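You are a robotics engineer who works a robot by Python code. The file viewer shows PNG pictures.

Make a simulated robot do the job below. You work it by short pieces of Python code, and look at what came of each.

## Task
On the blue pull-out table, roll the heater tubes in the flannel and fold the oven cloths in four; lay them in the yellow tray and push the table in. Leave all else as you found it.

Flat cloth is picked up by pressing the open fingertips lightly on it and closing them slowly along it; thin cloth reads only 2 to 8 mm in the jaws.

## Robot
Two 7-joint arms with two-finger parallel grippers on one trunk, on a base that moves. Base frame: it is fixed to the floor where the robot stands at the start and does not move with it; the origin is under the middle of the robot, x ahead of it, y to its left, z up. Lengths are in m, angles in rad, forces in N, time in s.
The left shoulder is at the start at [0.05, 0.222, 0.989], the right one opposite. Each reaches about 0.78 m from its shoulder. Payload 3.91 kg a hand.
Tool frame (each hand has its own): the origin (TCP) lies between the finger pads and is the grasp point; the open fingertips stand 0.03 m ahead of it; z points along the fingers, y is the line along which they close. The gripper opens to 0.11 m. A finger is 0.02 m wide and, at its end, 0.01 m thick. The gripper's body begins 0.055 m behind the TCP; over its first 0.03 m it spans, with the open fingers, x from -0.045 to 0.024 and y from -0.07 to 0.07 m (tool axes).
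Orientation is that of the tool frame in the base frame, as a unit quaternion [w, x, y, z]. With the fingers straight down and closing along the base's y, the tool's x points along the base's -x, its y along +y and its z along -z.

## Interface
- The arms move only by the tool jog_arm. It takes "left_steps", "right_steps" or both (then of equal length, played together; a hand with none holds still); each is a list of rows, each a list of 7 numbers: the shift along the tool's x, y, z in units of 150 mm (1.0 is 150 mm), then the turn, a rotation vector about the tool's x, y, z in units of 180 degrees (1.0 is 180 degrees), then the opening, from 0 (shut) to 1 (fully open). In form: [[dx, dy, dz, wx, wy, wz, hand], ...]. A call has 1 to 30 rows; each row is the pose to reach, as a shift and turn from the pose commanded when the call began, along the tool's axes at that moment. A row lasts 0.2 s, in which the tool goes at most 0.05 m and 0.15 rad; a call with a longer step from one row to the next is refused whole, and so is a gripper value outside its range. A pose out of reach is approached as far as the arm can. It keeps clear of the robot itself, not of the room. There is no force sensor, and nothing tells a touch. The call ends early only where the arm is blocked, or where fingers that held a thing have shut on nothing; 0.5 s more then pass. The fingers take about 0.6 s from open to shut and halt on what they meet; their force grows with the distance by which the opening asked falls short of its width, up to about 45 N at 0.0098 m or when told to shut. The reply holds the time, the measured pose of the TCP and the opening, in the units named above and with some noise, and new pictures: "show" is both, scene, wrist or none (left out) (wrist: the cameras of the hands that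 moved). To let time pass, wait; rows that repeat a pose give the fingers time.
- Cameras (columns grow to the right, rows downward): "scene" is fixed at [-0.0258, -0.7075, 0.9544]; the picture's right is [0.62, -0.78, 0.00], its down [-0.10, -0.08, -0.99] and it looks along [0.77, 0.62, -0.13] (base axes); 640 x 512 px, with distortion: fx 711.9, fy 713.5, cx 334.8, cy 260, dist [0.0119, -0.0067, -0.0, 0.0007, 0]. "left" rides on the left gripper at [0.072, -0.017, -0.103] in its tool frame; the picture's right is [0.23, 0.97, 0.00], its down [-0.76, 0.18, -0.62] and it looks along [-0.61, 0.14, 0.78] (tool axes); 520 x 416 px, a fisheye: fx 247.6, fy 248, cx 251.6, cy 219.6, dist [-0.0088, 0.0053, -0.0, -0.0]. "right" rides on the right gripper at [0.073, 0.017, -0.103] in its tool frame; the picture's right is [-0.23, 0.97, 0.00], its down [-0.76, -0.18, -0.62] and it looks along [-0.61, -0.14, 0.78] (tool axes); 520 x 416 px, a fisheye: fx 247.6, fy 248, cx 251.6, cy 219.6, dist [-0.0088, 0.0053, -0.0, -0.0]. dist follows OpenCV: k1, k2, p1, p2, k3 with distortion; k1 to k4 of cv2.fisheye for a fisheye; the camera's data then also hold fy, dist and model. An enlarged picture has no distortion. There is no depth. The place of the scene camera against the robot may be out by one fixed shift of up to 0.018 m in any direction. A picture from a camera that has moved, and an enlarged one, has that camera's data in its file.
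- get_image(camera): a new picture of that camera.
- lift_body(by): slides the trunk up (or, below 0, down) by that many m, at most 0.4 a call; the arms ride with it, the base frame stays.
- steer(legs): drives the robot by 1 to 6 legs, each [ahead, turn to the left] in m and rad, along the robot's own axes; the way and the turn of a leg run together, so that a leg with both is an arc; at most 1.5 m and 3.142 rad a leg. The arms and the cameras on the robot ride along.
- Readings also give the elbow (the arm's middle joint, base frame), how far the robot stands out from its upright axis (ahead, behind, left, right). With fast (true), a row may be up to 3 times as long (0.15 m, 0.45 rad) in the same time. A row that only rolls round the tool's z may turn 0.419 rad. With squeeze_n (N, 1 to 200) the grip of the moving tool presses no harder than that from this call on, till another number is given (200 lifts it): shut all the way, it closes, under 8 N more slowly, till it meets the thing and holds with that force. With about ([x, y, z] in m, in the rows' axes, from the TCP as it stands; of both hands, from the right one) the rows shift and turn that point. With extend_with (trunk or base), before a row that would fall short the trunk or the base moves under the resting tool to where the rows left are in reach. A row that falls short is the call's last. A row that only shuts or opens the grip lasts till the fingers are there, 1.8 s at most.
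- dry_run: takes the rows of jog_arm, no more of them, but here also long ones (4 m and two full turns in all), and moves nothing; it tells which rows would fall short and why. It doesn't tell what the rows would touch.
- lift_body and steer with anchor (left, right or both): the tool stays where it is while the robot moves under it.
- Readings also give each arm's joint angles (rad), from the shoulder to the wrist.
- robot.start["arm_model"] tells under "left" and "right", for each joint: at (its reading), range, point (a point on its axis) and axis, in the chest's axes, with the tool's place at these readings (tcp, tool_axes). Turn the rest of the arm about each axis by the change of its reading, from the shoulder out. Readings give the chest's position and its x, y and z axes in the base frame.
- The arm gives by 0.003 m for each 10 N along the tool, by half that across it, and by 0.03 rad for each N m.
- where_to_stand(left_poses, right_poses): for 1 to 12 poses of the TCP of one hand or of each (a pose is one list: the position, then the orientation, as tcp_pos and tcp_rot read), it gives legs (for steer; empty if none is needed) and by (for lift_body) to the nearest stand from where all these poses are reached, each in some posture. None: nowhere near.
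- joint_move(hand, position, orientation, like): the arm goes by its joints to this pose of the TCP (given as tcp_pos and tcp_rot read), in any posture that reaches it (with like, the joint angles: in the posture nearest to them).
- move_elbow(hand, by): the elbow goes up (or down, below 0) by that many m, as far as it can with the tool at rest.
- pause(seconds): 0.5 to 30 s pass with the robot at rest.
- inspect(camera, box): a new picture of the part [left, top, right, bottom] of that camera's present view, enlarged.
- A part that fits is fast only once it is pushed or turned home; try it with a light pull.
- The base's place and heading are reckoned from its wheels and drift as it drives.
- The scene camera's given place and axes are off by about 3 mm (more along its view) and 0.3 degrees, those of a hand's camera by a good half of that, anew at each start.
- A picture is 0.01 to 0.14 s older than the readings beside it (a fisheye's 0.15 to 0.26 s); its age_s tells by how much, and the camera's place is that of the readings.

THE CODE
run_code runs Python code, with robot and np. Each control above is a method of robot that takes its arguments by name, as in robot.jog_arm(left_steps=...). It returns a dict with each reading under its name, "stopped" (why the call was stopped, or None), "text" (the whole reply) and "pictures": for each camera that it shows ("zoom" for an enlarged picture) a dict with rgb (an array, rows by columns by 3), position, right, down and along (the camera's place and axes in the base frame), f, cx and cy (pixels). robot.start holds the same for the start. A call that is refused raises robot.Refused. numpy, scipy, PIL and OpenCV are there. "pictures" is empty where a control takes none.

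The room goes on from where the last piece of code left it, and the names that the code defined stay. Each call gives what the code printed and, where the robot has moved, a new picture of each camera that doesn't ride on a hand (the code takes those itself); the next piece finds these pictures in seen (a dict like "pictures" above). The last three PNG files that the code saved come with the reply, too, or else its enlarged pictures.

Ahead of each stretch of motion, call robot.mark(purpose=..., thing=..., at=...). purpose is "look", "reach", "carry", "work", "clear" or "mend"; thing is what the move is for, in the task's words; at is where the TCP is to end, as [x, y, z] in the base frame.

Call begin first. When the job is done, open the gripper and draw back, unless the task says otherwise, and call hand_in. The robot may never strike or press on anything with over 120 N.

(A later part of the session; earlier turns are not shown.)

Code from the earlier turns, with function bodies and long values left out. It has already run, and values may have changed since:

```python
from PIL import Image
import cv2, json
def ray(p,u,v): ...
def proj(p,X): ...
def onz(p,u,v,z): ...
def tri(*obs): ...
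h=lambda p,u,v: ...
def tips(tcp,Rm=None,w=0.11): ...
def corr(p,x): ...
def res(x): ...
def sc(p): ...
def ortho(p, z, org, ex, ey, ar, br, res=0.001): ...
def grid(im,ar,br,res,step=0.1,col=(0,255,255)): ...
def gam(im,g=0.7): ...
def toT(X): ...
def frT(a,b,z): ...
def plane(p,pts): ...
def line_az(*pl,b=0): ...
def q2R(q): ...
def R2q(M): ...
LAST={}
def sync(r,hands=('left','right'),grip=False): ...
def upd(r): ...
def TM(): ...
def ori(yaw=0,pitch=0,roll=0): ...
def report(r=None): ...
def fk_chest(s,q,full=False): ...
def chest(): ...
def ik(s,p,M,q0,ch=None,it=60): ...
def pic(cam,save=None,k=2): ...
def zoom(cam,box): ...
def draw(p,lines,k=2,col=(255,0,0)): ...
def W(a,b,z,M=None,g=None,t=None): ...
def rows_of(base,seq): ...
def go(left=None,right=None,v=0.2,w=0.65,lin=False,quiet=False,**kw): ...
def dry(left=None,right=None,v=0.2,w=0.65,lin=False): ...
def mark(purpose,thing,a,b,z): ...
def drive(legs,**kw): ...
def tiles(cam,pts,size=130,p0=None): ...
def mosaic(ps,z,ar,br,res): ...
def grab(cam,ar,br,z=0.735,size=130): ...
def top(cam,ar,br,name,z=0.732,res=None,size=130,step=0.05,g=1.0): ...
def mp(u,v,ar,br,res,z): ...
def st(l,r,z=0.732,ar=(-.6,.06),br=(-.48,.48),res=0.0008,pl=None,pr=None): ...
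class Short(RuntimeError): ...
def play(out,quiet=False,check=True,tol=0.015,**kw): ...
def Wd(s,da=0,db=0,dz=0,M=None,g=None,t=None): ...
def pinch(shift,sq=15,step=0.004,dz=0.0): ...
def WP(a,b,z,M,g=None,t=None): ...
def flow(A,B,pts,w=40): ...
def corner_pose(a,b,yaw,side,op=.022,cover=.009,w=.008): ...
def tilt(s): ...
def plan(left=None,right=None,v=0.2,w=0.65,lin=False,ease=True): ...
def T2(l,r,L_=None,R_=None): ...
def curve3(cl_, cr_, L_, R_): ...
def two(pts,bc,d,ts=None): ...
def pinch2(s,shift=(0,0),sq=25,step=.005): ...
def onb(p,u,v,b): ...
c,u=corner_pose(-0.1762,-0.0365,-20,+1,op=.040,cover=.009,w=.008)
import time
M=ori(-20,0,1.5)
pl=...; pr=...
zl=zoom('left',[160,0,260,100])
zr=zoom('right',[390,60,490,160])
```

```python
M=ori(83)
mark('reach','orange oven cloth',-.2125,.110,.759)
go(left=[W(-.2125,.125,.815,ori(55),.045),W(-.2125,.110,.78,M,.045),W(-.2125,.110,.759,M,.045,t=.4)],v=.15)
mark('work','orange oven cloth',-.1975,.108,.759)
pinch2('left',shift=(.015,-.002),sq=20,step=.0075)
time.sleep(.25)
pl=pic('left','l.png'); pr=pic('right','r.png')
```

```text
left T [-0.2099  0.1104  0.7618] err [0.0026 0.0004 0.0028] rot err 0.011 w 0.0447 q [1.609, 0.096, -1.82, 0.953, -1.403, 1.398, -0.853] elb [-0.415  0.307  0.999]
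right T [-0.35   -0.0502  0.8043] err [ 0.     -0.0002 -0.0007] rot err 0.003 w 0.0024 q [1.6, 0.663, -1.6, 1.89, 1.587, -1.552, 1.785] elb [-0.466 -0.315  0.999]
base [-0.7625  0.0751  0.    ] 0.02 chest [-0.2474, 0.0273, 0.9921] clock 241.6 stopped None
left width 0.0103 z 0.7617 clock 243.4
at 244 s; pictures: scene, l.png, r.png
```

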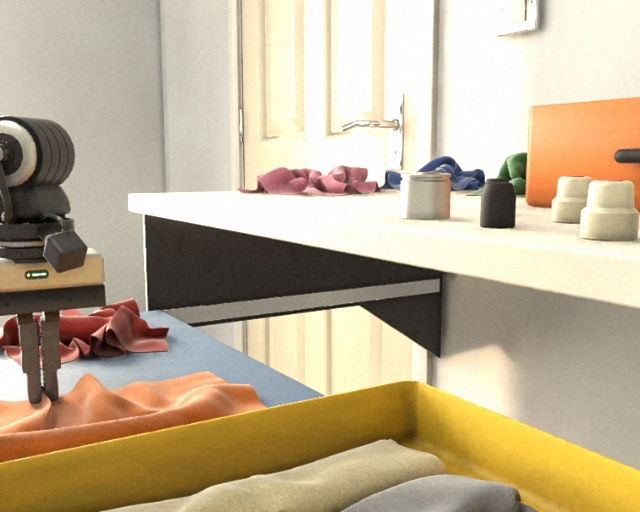

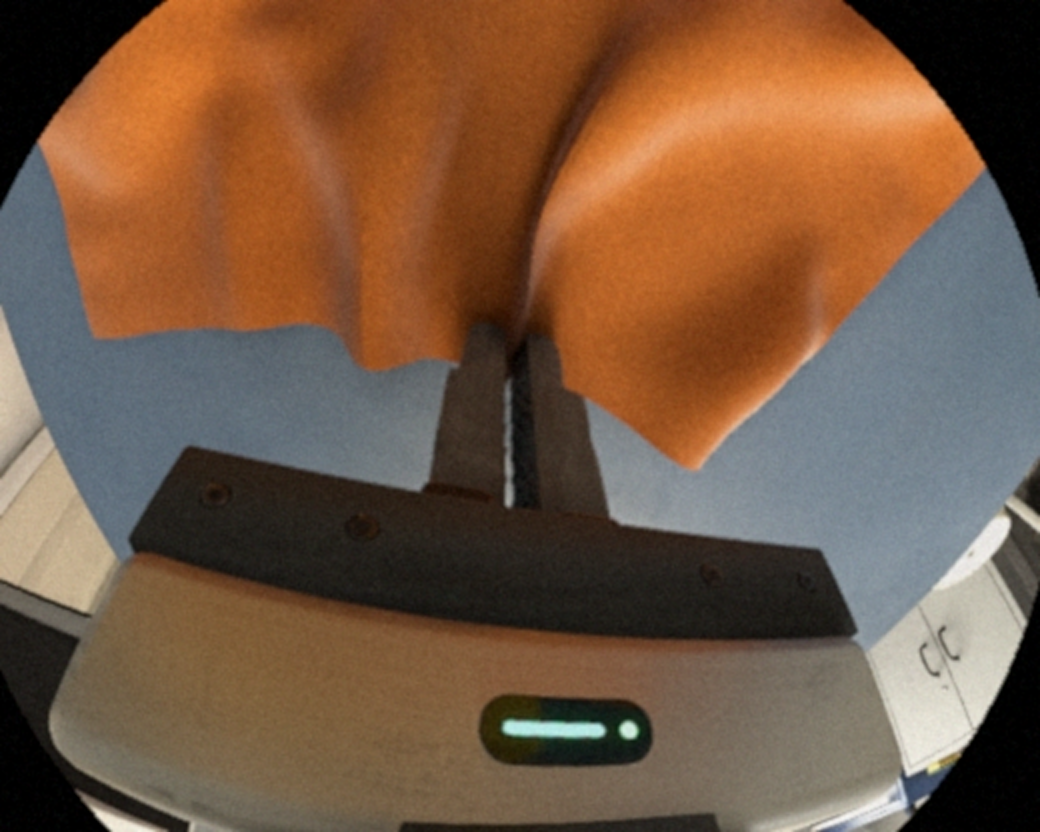

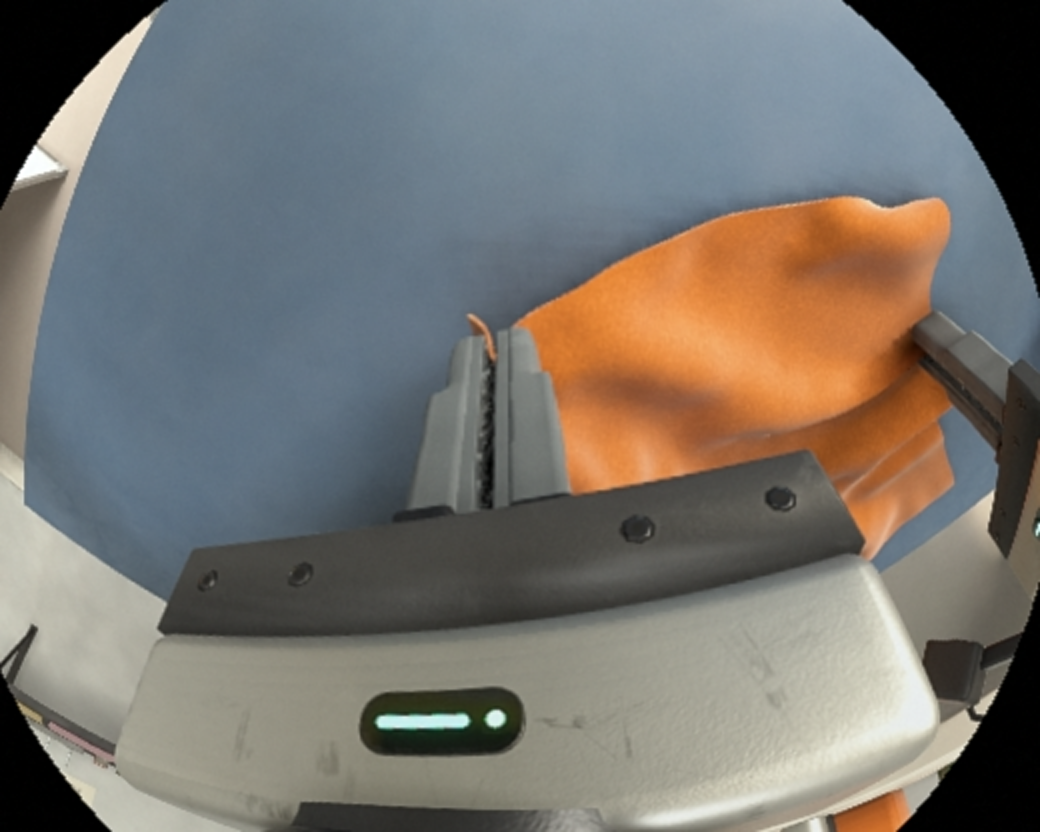

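```python
mark('work','orange oven cloth',-.20,.108,.83)
go(left=[Wd('left',0,0,.004,g=0,t=.4),W(-.20,.108,.79,M,0,t=.4),W(-.203,.108,.83,M,0,t=.4)],right=[Wd('right',.003,.002,0,t=.4),W(-.34,-.043,.805,ori(-28),0,t=.4),W(-.335,-.04,.81,ori(-25),0,t=.4)],squeeze_n=20)
time.sleep(.3)
pl=pic('left','l.png'); pr=pic('right','r.png')
```

```text
left T [-0.2008  0.1078  0.8314] err [ 0.0022 -0.0002  0.0014] rot err 0.013 w 0.0024 q [1.714, 0.07, -1.763, 0.887, -1.356, 1.52, -0.89] elb [-0.418  0.299  1.031]
right T [-0.3351 -0.0406  0.8085] err [-0.0001 -0.0006 -0.0015] rot err 0.0 w 0.0024 q [1.602, 0.613, -1.588, 1.813, 1.597, -1.566, 1.639] elb [-0.457 -0.302  1.   ]
base [-0.7624  0.0751  0.    ] 0.02 chest [-0.247, 0.0272, 0.992] clock 245.8 stopped None
at 246 s; pictures: scene, l.png, r.png
```

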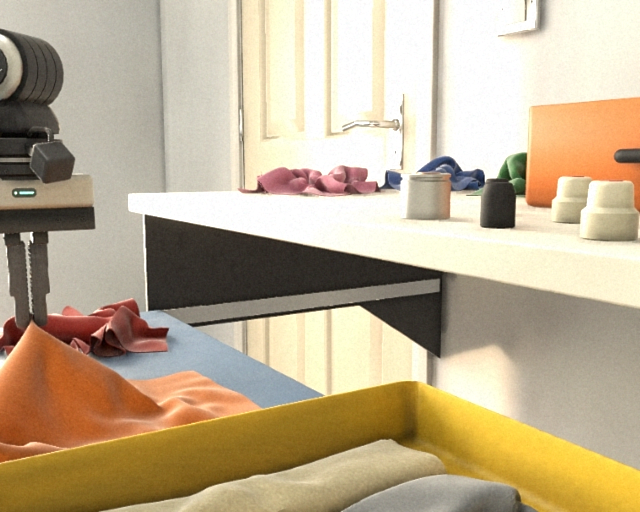

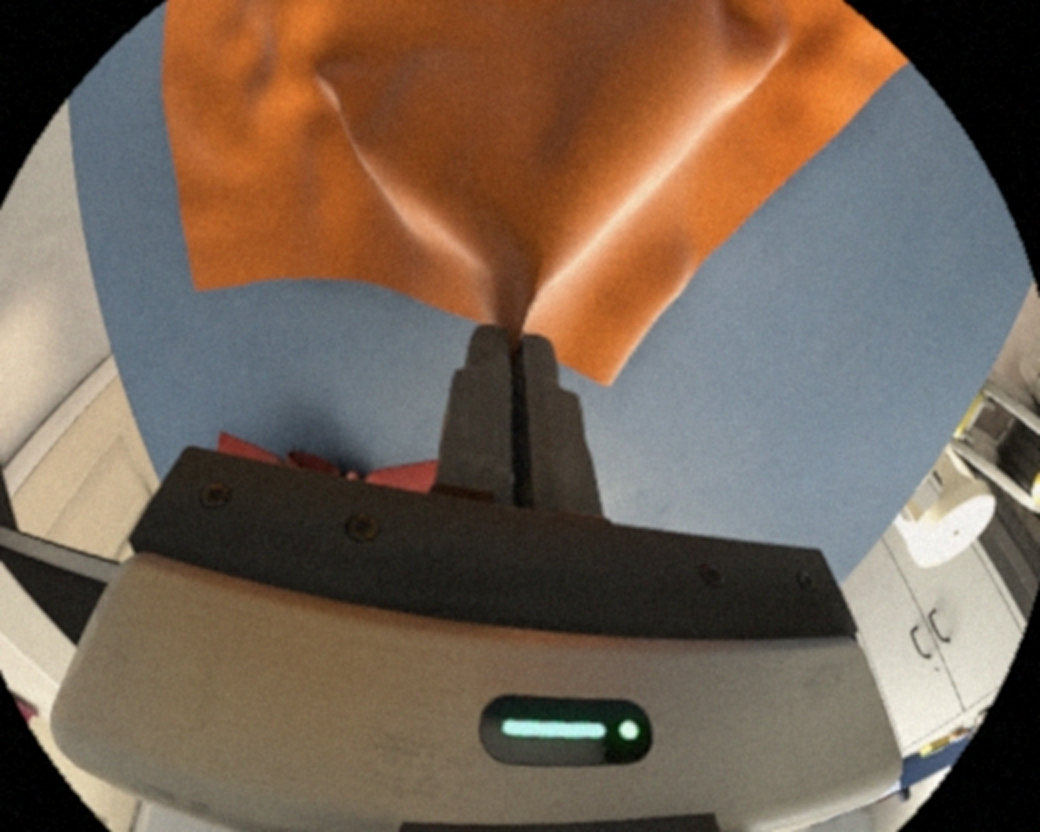

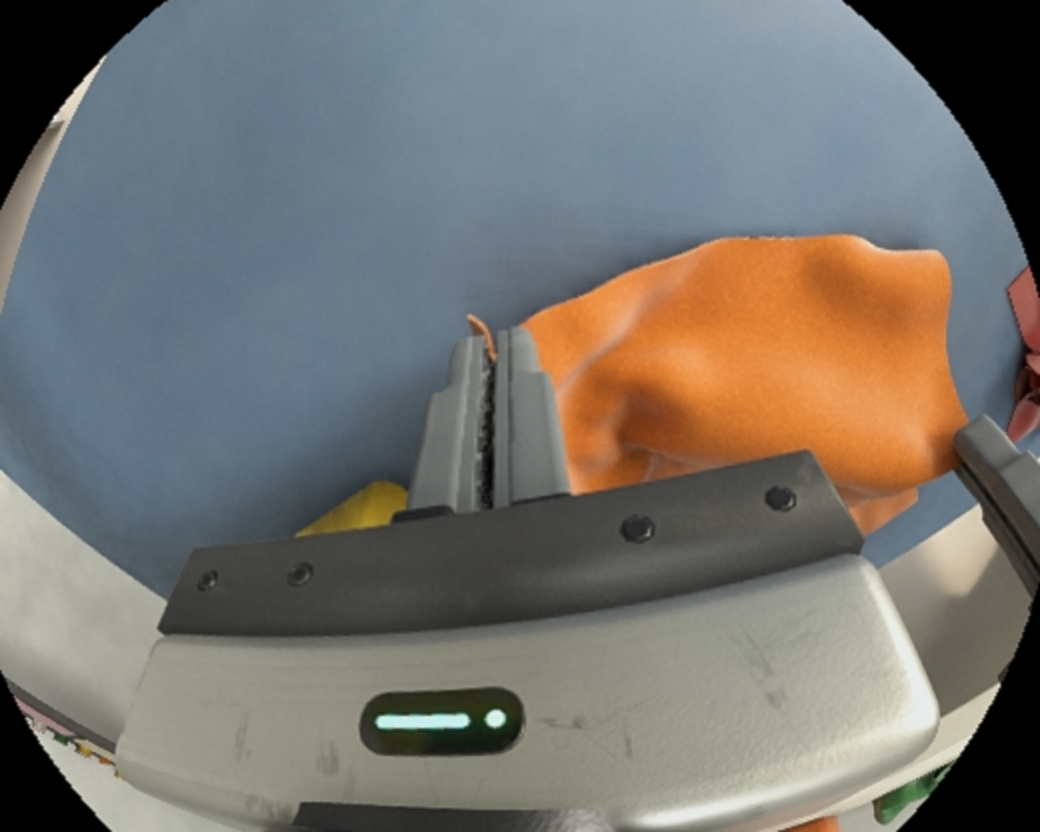

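```python
print(T2((610,385),(943,254)))
zl=zoom('left',[265,110,365,210]); Image.fromarray(cv2.resize(zl['rgb'],None,fx=1.6,fy=1.6,interpolation=cv2.INTER_CUBIC)).save('a.png')
zr=zoom('right',[395,95,495,195]); Image.fromarray(cv2.resize(zr['rgb'],None,fx=1.6,fy=1.6,interpolation=cv2.INTER_CUBIC)).save('b.png')
zs=zoom('scene',[0,300,200,460]); Image.fromarray(cv2.resize(zs['rgb'],None,fx=1.6,fy=1.6,interpolation=cv2.INTER_CUBIC)).save('c.png')
```

```text
(array([-0.2525,  0.1436,  0.7469]), 0.0009)
at 246 s; pictures: a.png, b.png, c.png
```

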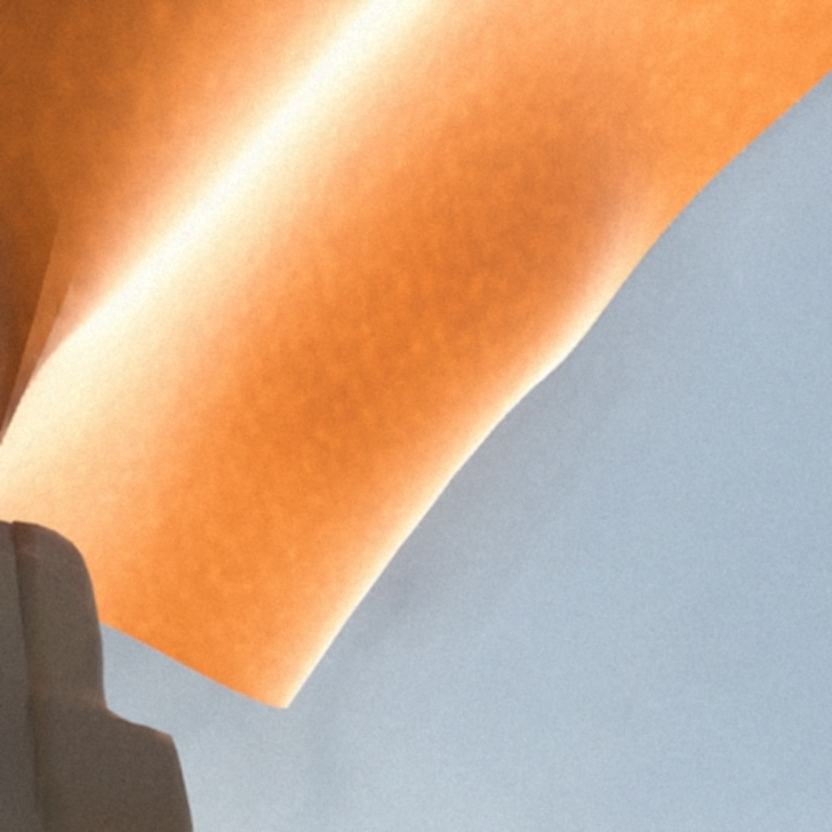

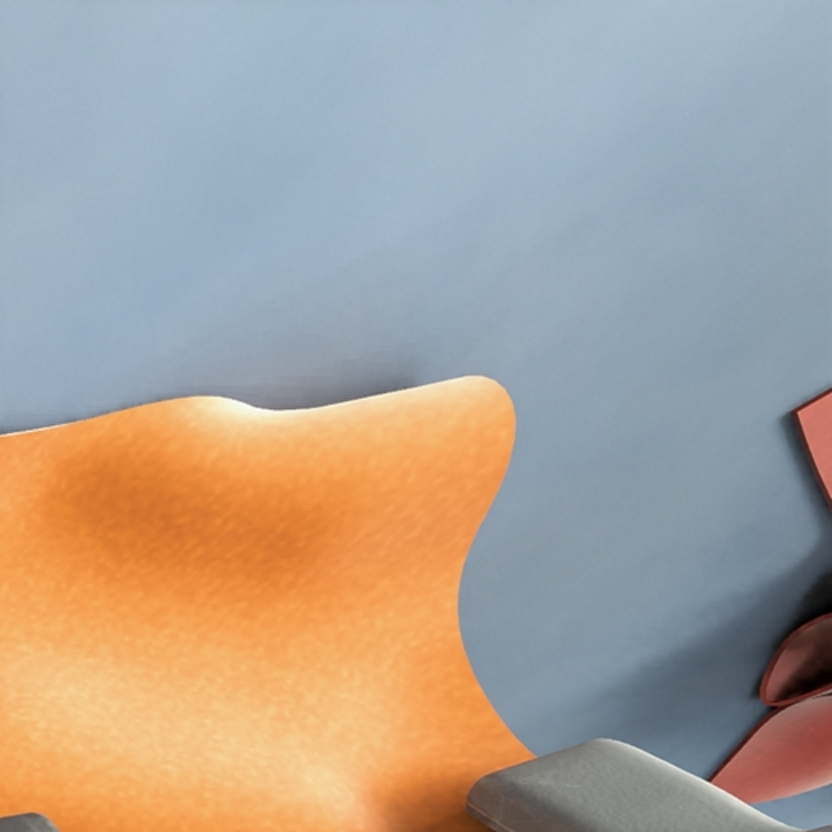

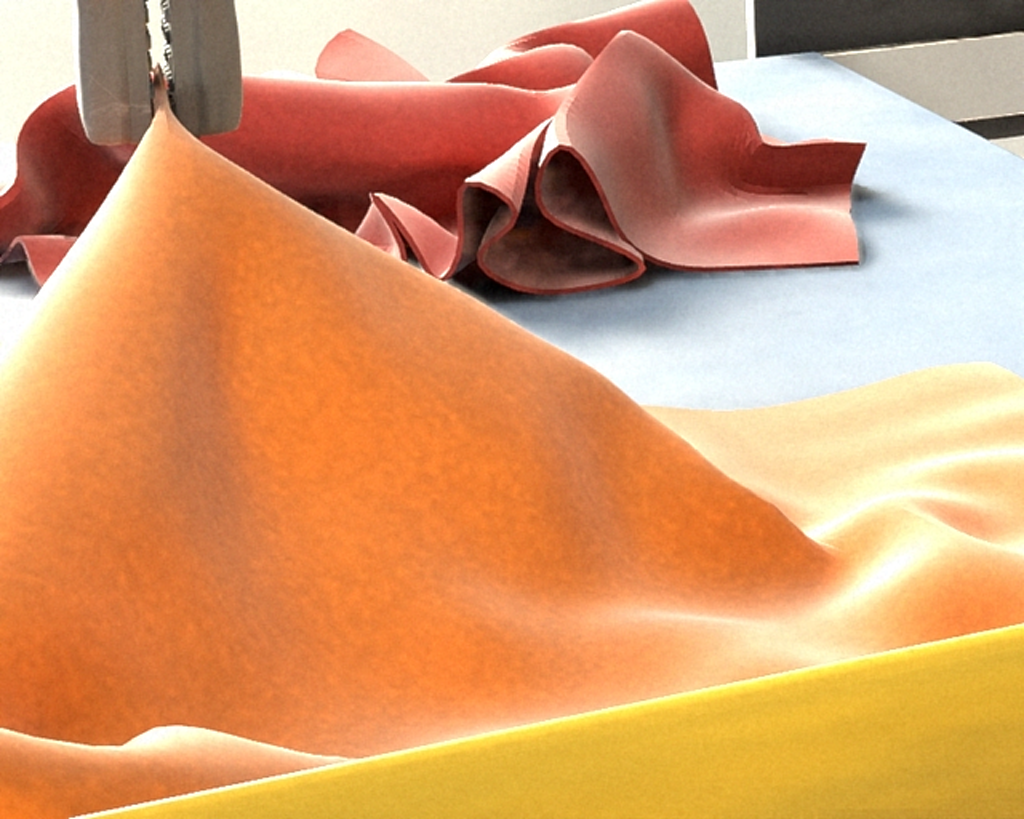

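```python
mark('work','orange oven cloth',-.203,.108,.88)
go(left=[W(-.203,.108,.88,M,0,t=.6)],right=[W(-.33,-.037,.83,ori(-25),0,t=.6)],squeeze_n=20)
time.sleep(.3)
pl=pic('left','l.png'); pr=pic('right','r.png')
```

```text
left T [-0.2014  0.1075  0.8814] err [ 0.0016 -0.0005  0.0014] rot err 0.012 w 0.0024 q [1.792, 0.054, -1.726, 0.845, -1.323, 1.609, -0.911] elb [-0.422  0.294  1.054]
right T [-0.33   -0.0368  0.8292] err [-0.      0.0002 -0.0008] rot err 0.0 w 0.0024 q [1.634, 0.592, -1.562, 1.78, 1.632, -1.604, 1.628] elb [-0.455 -0.297  1.008]
base [-0.7624  0.0751  0.    ] 0.02 chest [-0.2471, 0.0272, 0.992] clock 247.0 stopped None
at 247 s; pictures: scene, l.png, r.png
```

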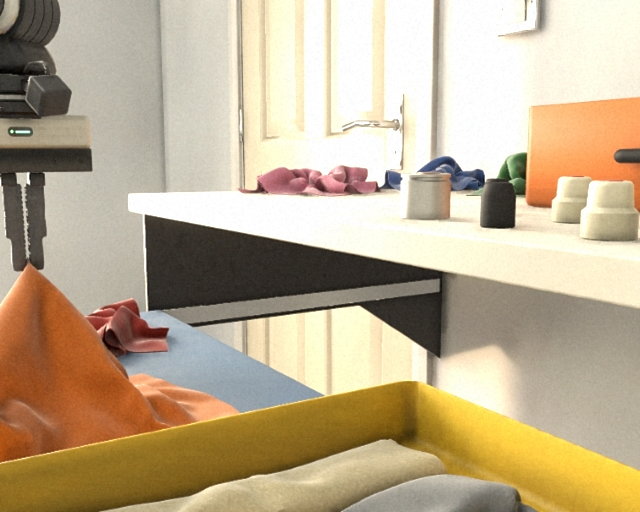

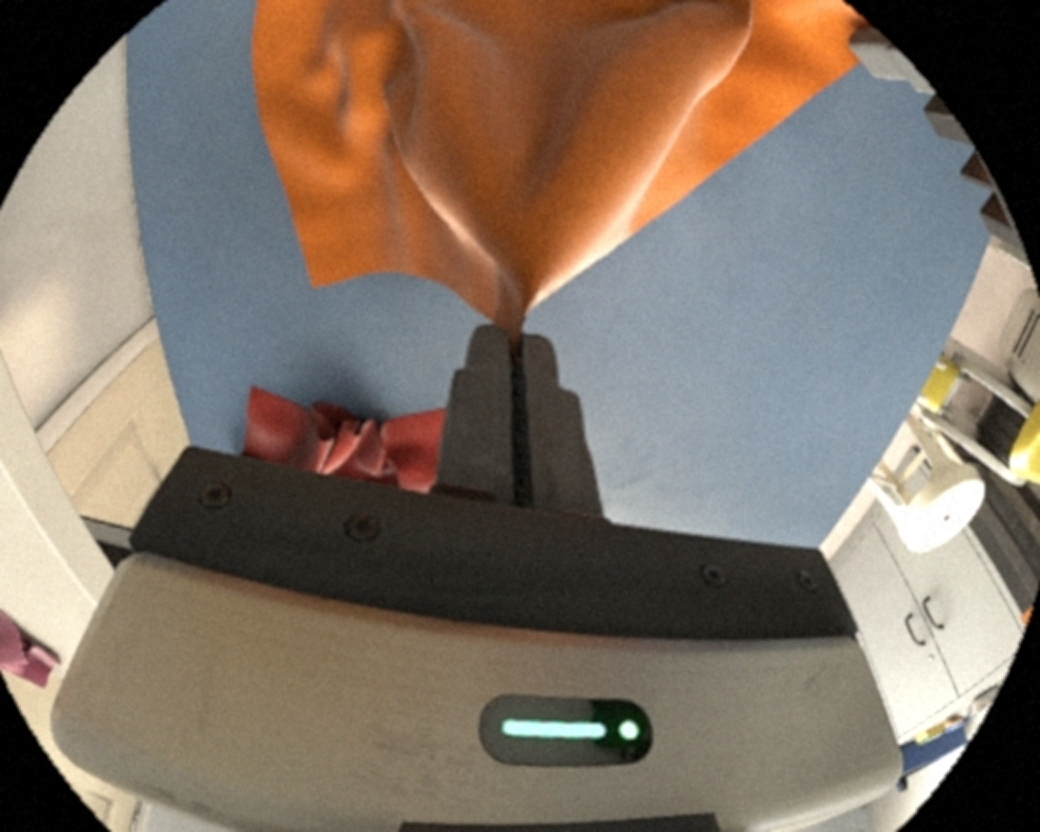

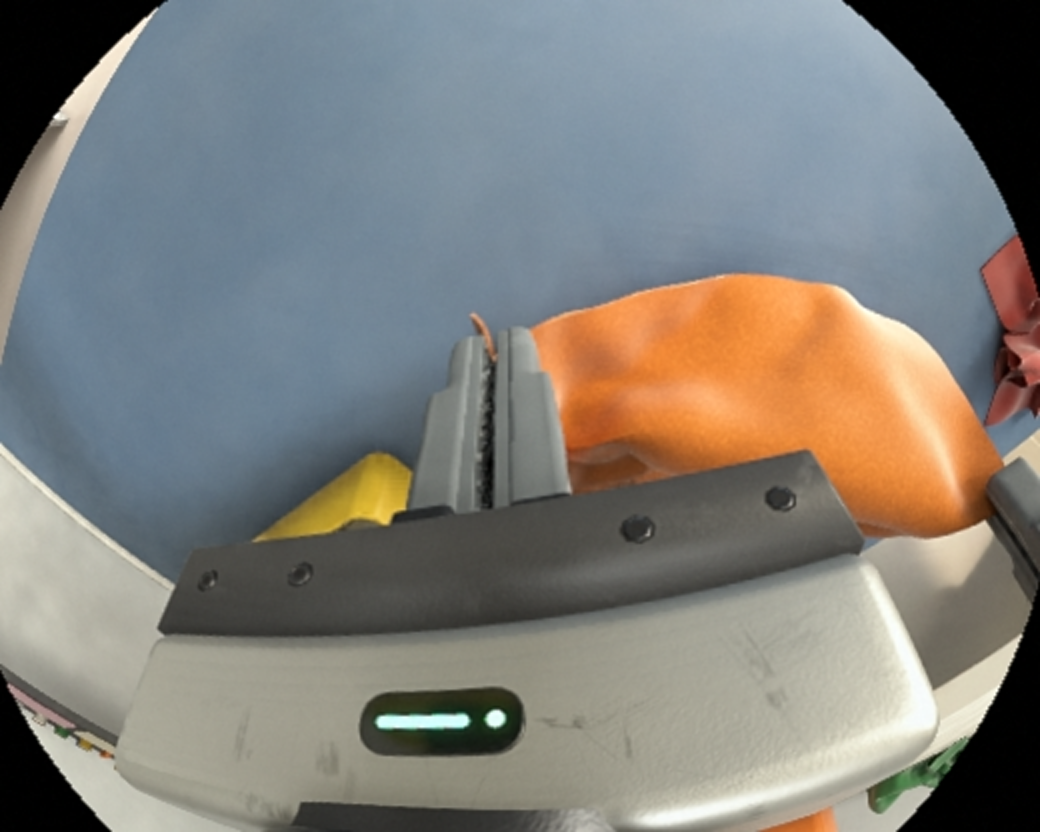

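```python
print('O4',toT(onz(*h(pl,313,286),.732)), toT(onz(*h(pl,400,272),.735)), toT(onz(*h(pl,450,290),.745)))
zl=zoom('left',[220,60,360,200]); Image.fromarray(cv2.resize(zl['rgb'],None,fx=1.6,fy=1.6,interpolation=cv2.INTER_CUBIC)).save('a.png')
zr=zoom('right',[350,110,510,270]); Image.fromarray(cv2.resize(zr['rgb'],None,fx=1.6,fy=1.6,interpolation=cv2.INTER_CUBIC)).save('b.png')
print(T2((633,232),(842,288)),T2((560,288),(920,338)))
```

```text
O4 [-0.0944  0.1366  0.732 ] [-0.1459  0.1246  0.735 ] [-0.1742  0.1288  0.745 ]
(array([-0.2577,  0.0848,  0.7615]), 0.0033) (array([-0.2256,  0.1106,  0.7802]), 0.0026)
at 247 s; pictures: a.png, b.png
```

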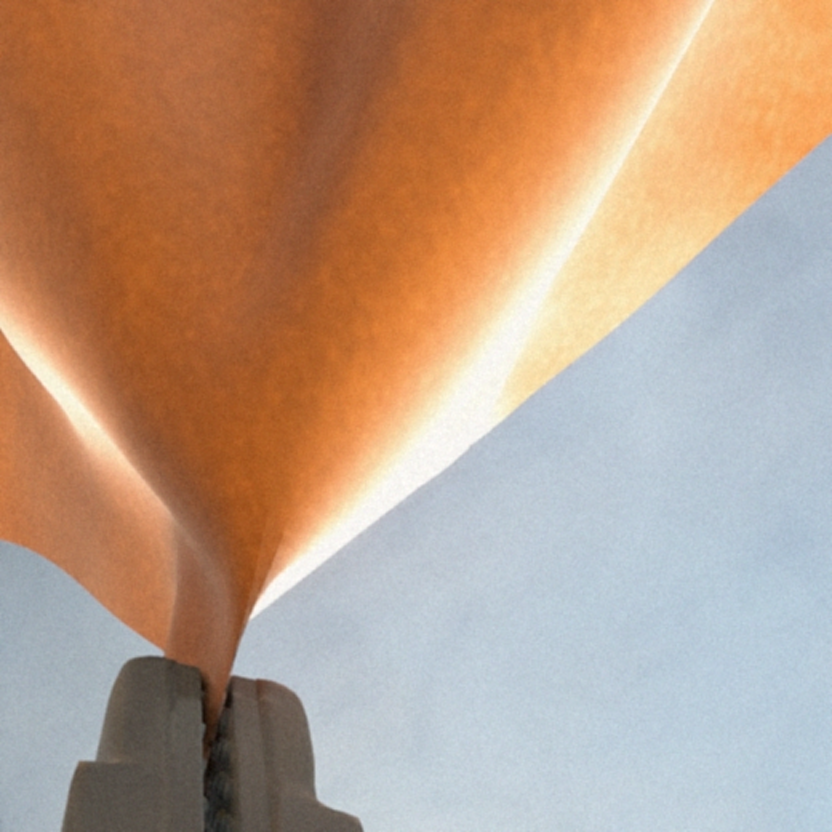

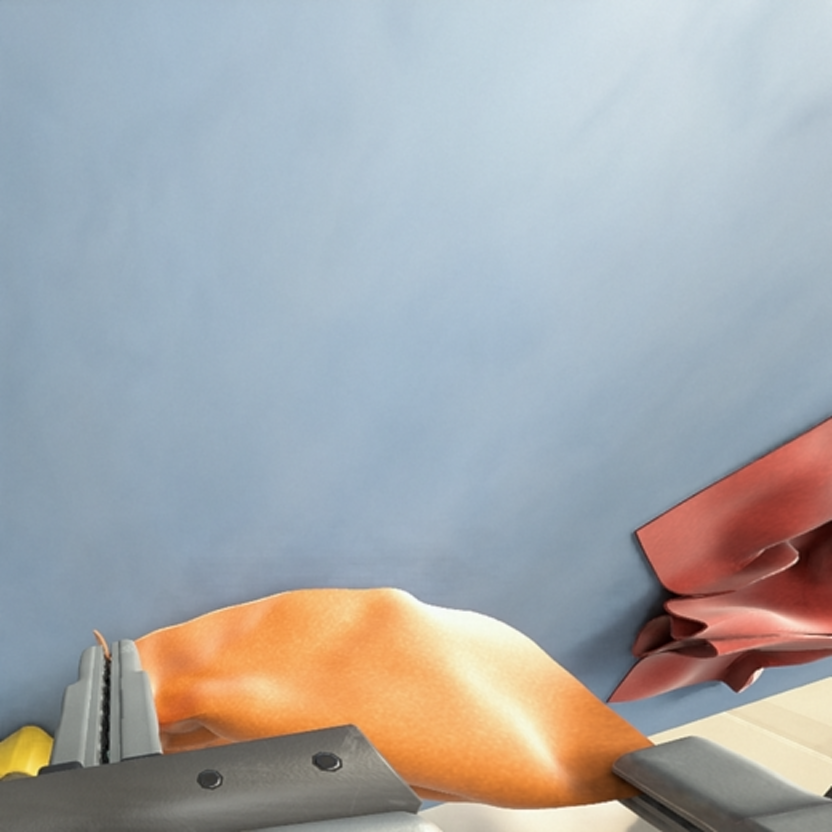

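```python
mark('work','orange oven cloth',-.355,-.048,.85)
go(left=[W(-.203,.108,.89,M,0,t=.6)],right=[W(-.355,-.048,.85,ori(-30),0,t=.6)],squeeze_n=20)
time.sleep(.3)
pl=pic('left','l.png'); pr=pic('right','r.png')
```

```text
left T [-0.2012  0.1078  0.8911] err [ 0.0018 -0.0002  0.0011] rot err 0.013 w 0.0024 q [1.806, 0.049, -1.719, 0.829, -1.318, 1.628, -0.92] elb [-0.423  0.293  1.059]
right T [-0.3554 -0.0486  0.8493] err [-0.0004 -0.0006 -0.0007] rot err 0.005 w 0.0024 q [1.669, 0.663, -1.531, 1.901, 1.674, -1.639, 1.768] elb [-0.467 -0.314  1.017]
base [-0.7625  0.0751  0.    ] 0.02 chest [-0.247, 0.0272, 0.9919] clock 248.2 stopped None
at 249 s; pictures: scene, l.png, r.png
```

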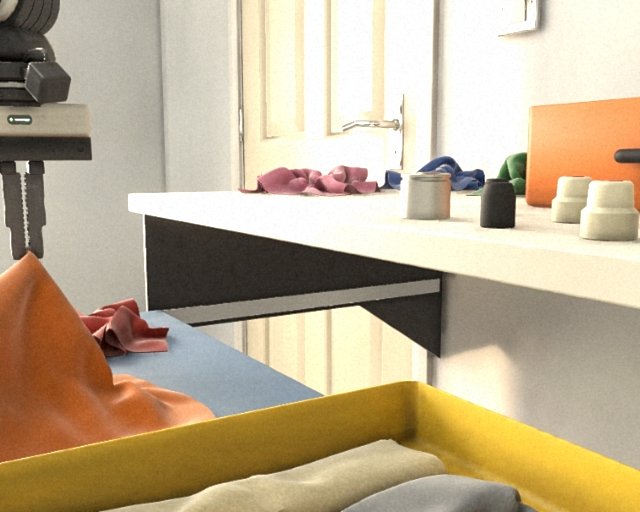

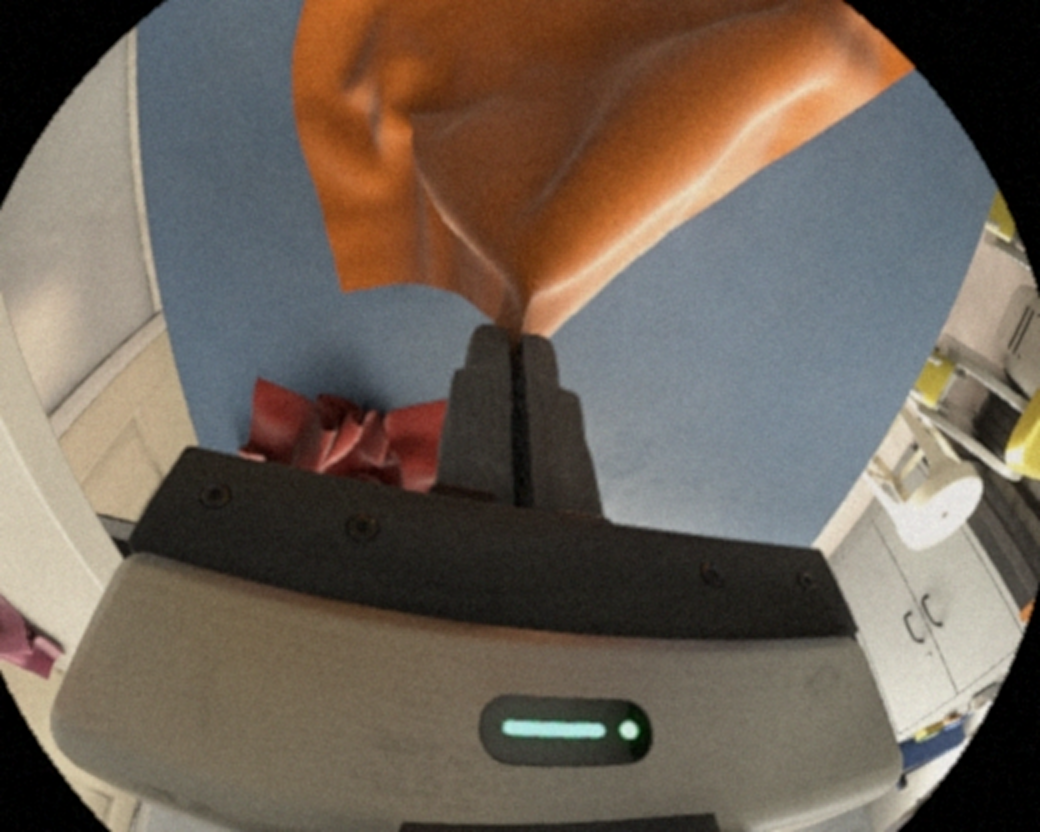

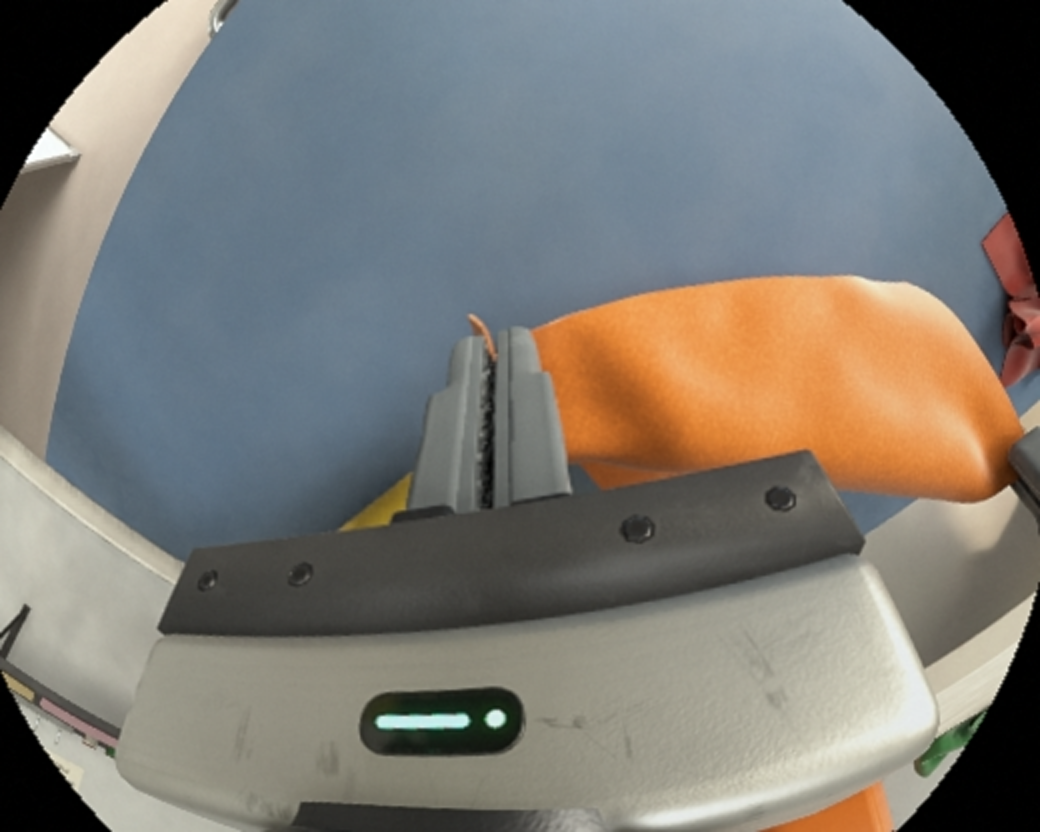

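```python
zl=zoom('left',[245,70,365,190]); Image.fromarray(cv2.resize(zl['rgb'],None,fx=2,fy=2,interpolation=cv2.INTER_CUBIC)).save('a.png')
zr=zoom('right',[385,110,515,240]); Image.fromarray(cv2.resize(zr['rgb'],None,fx=2,fy=2,interpolation=cv2.INTER_CUBIC)).save('b.png')
print(T2((670,232),(850,277)),T2((555,335),(960,320)))
print(toT(np.array(pl['position'])),toT(np.array(pr['position'])))
```

```text
(array([-0.2717,  0.0769,  0.7786]), 0.0005) (array([-0.2247,  0.1251,  0.7972]), 0.0025)
[-0.1938  0.0321  0.9941] [-0.4106  0.0025  0.9528]
at 249 s; pictures: a.png, b.png
```

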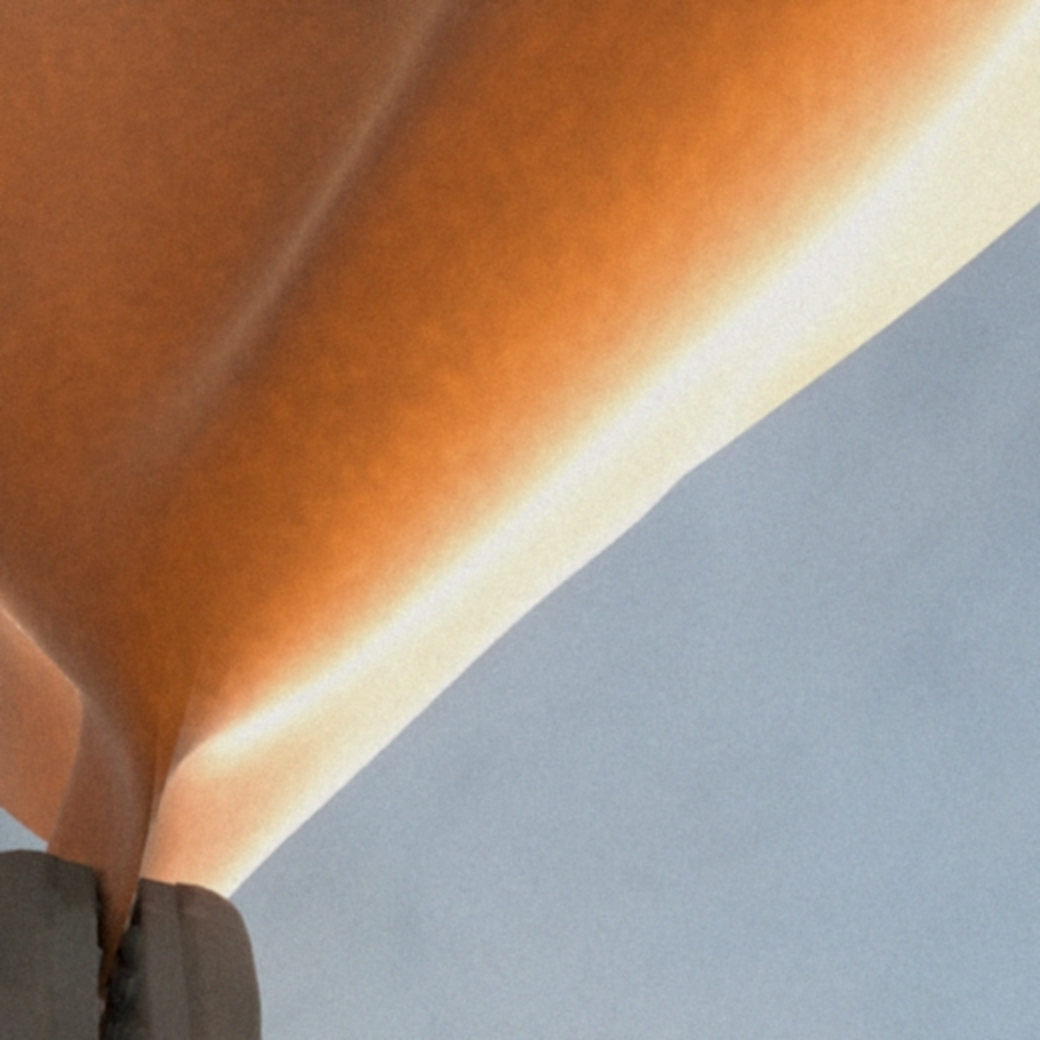

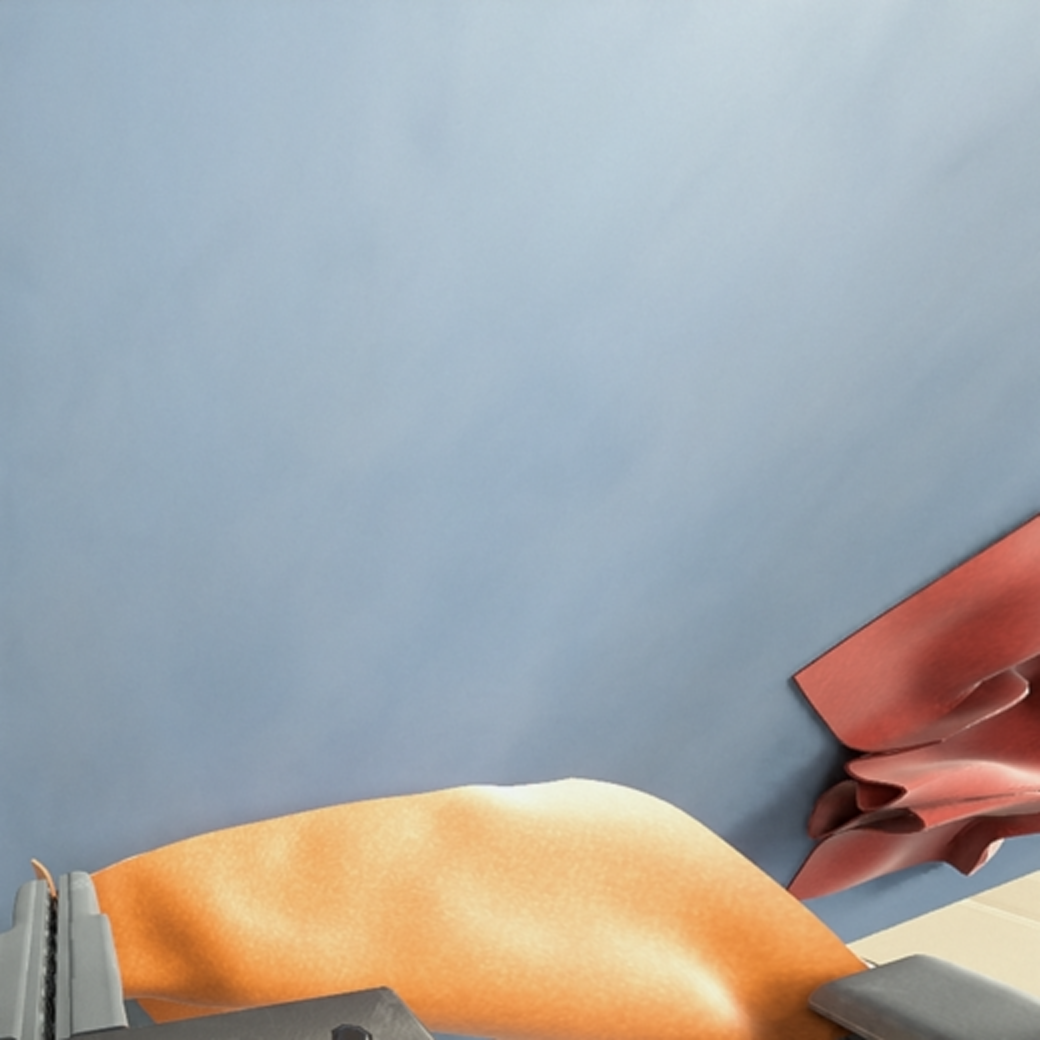

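```python
mark('work','orange oven cloth',-.205,.095,.795)
M=ori(83)
Lw=[W(-.25,.135,.892,M,0,t=.6),W(-.282,.152,.885,M,0,t=.4),W(-.278,.149,.862,M,0,t=.4),W(-.24,.122,.848,M,0,t=.6),W(-.205,.098,.815,M,0,t=.6)]
Mr=ori(-30)
Rw=[W(-.40,-.022,.852,Mr,0,t=.6),W(-.430,-.007,.848,Mr,0,t=.4),W(-.428,-.010,.828,Mr,0,t=.4),W(-.392,-.036,.815,Mr,0,t=.6),W(-.358,-.06,.795,Mr,0,t=.6)]
go(left=Lw,right=Rw,squeeze_n=20)
time.sleep(.3)
pl=pic('left','l.png'); pr=pic('right','r.png')
```

```text
left T [-0.2031  0.0976  0.8155] err [ 0.0019 -0.0004  0.0005] rot err 0.012 w 0.0024 q [1.695, 0.045, -1.784, 0.88, -1.354, 1.491, -0.876] elb [-0.418  0.292  1.024]
right T [-0.3576 -0.0603  0.7938] err [ 0.0004 -0.0003 -0.0012] rot err 0.005 w 0.0024 q [1.58, 0.707, -1.604, 1.936, 1.566, -1.539, 1.752] elb [-0.473 -0.325  0.992]
base [-0.7624  0.0751  0.    ] 0.02 chest [-0.247, 0.0271, 0.991] clock 251.9 stopped None
at 252 s; pictures: scene, l.png, r.png
```

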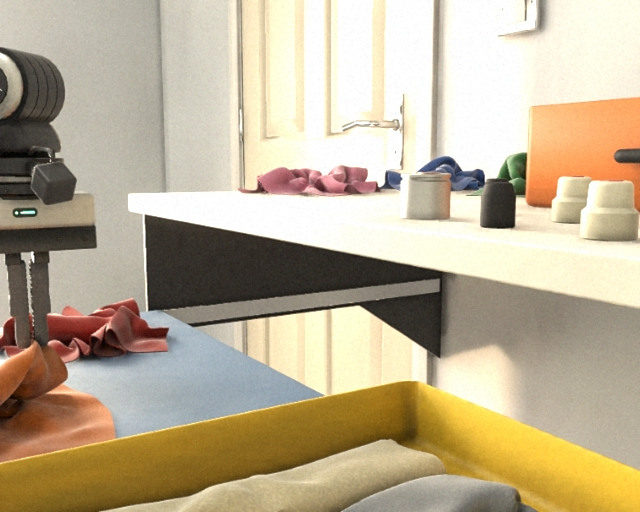

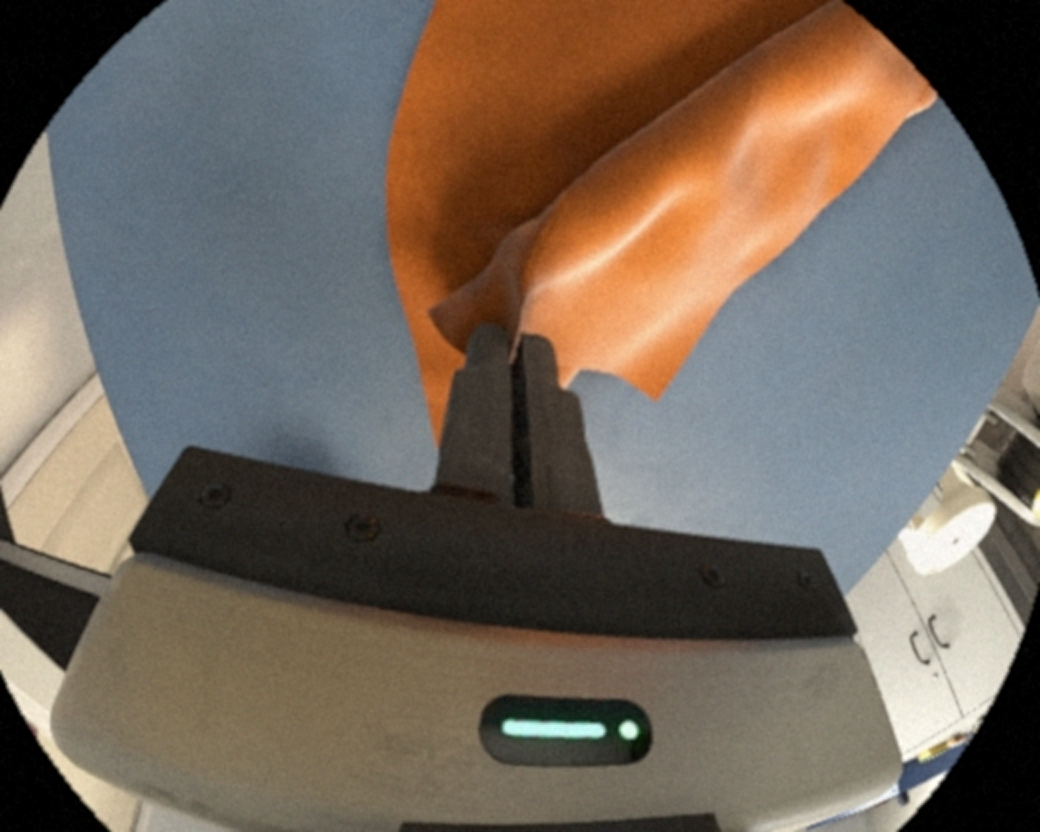

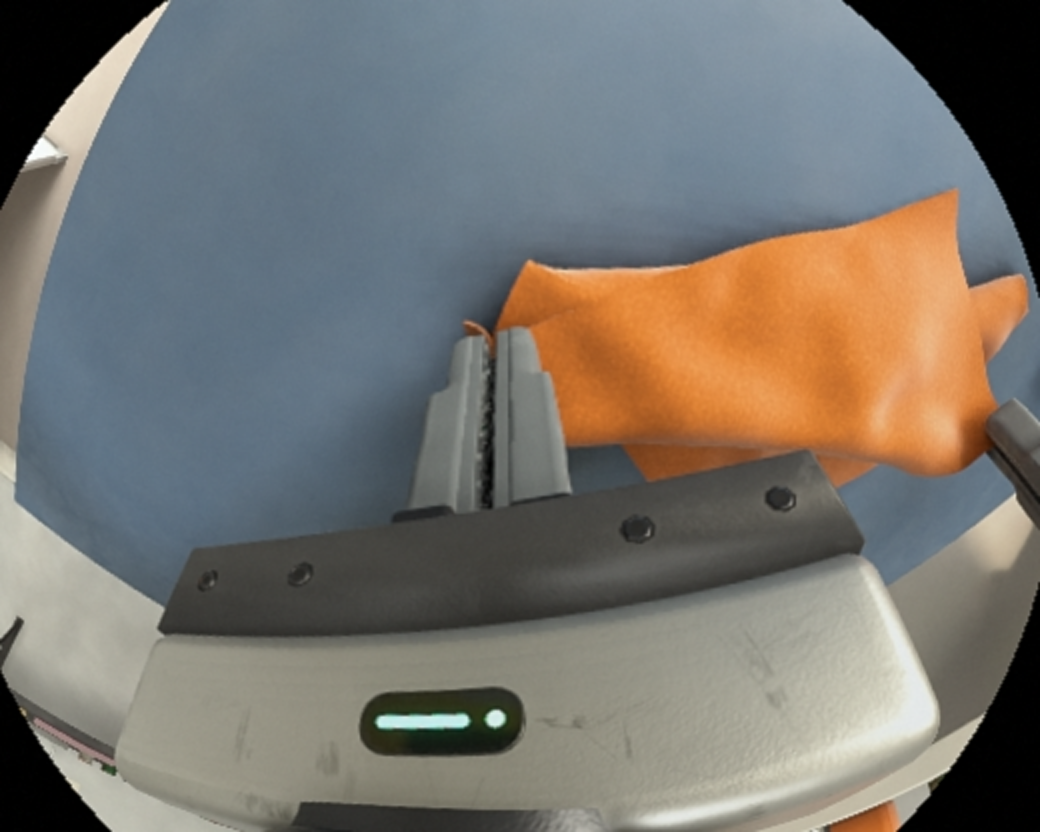

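```python
print(T2((657,400),(958,188)),toT(onz(*h(pl,657,400),.732)),toT(onz(*h(pr,958,188),.732)))
zl=zoom('left',[270,115,390,235]); Image.fromarray(cv2.resize(zl['rgb'],None,fx=1.6,fy=1.6,interpolation=cv2.INTER_CUBIC)).save('a.png')
zr=zoom('right',[395,70,515,190]); Image.fromarray(cv2.resize(zr['rgb'],None,fx=1.6,fy=1.6,interpolation=cv2.INTER_CUBIC)).save('b.png')
top('right',(-0.42,-0.10),(-0.12,0.24),'t.png')
```

```text
(array([-0.2805,  0.1408,  0.728 ]), 0.0007) [-0.2789  0.1391  0.732 ] [-0.2838  0.1364  0.732 ]
t.png res 0.00032727272727272726 a=-0.1000-v*res b=0.2400-u*res
at 252 s; pictures: a.png, b.png, t.png
```

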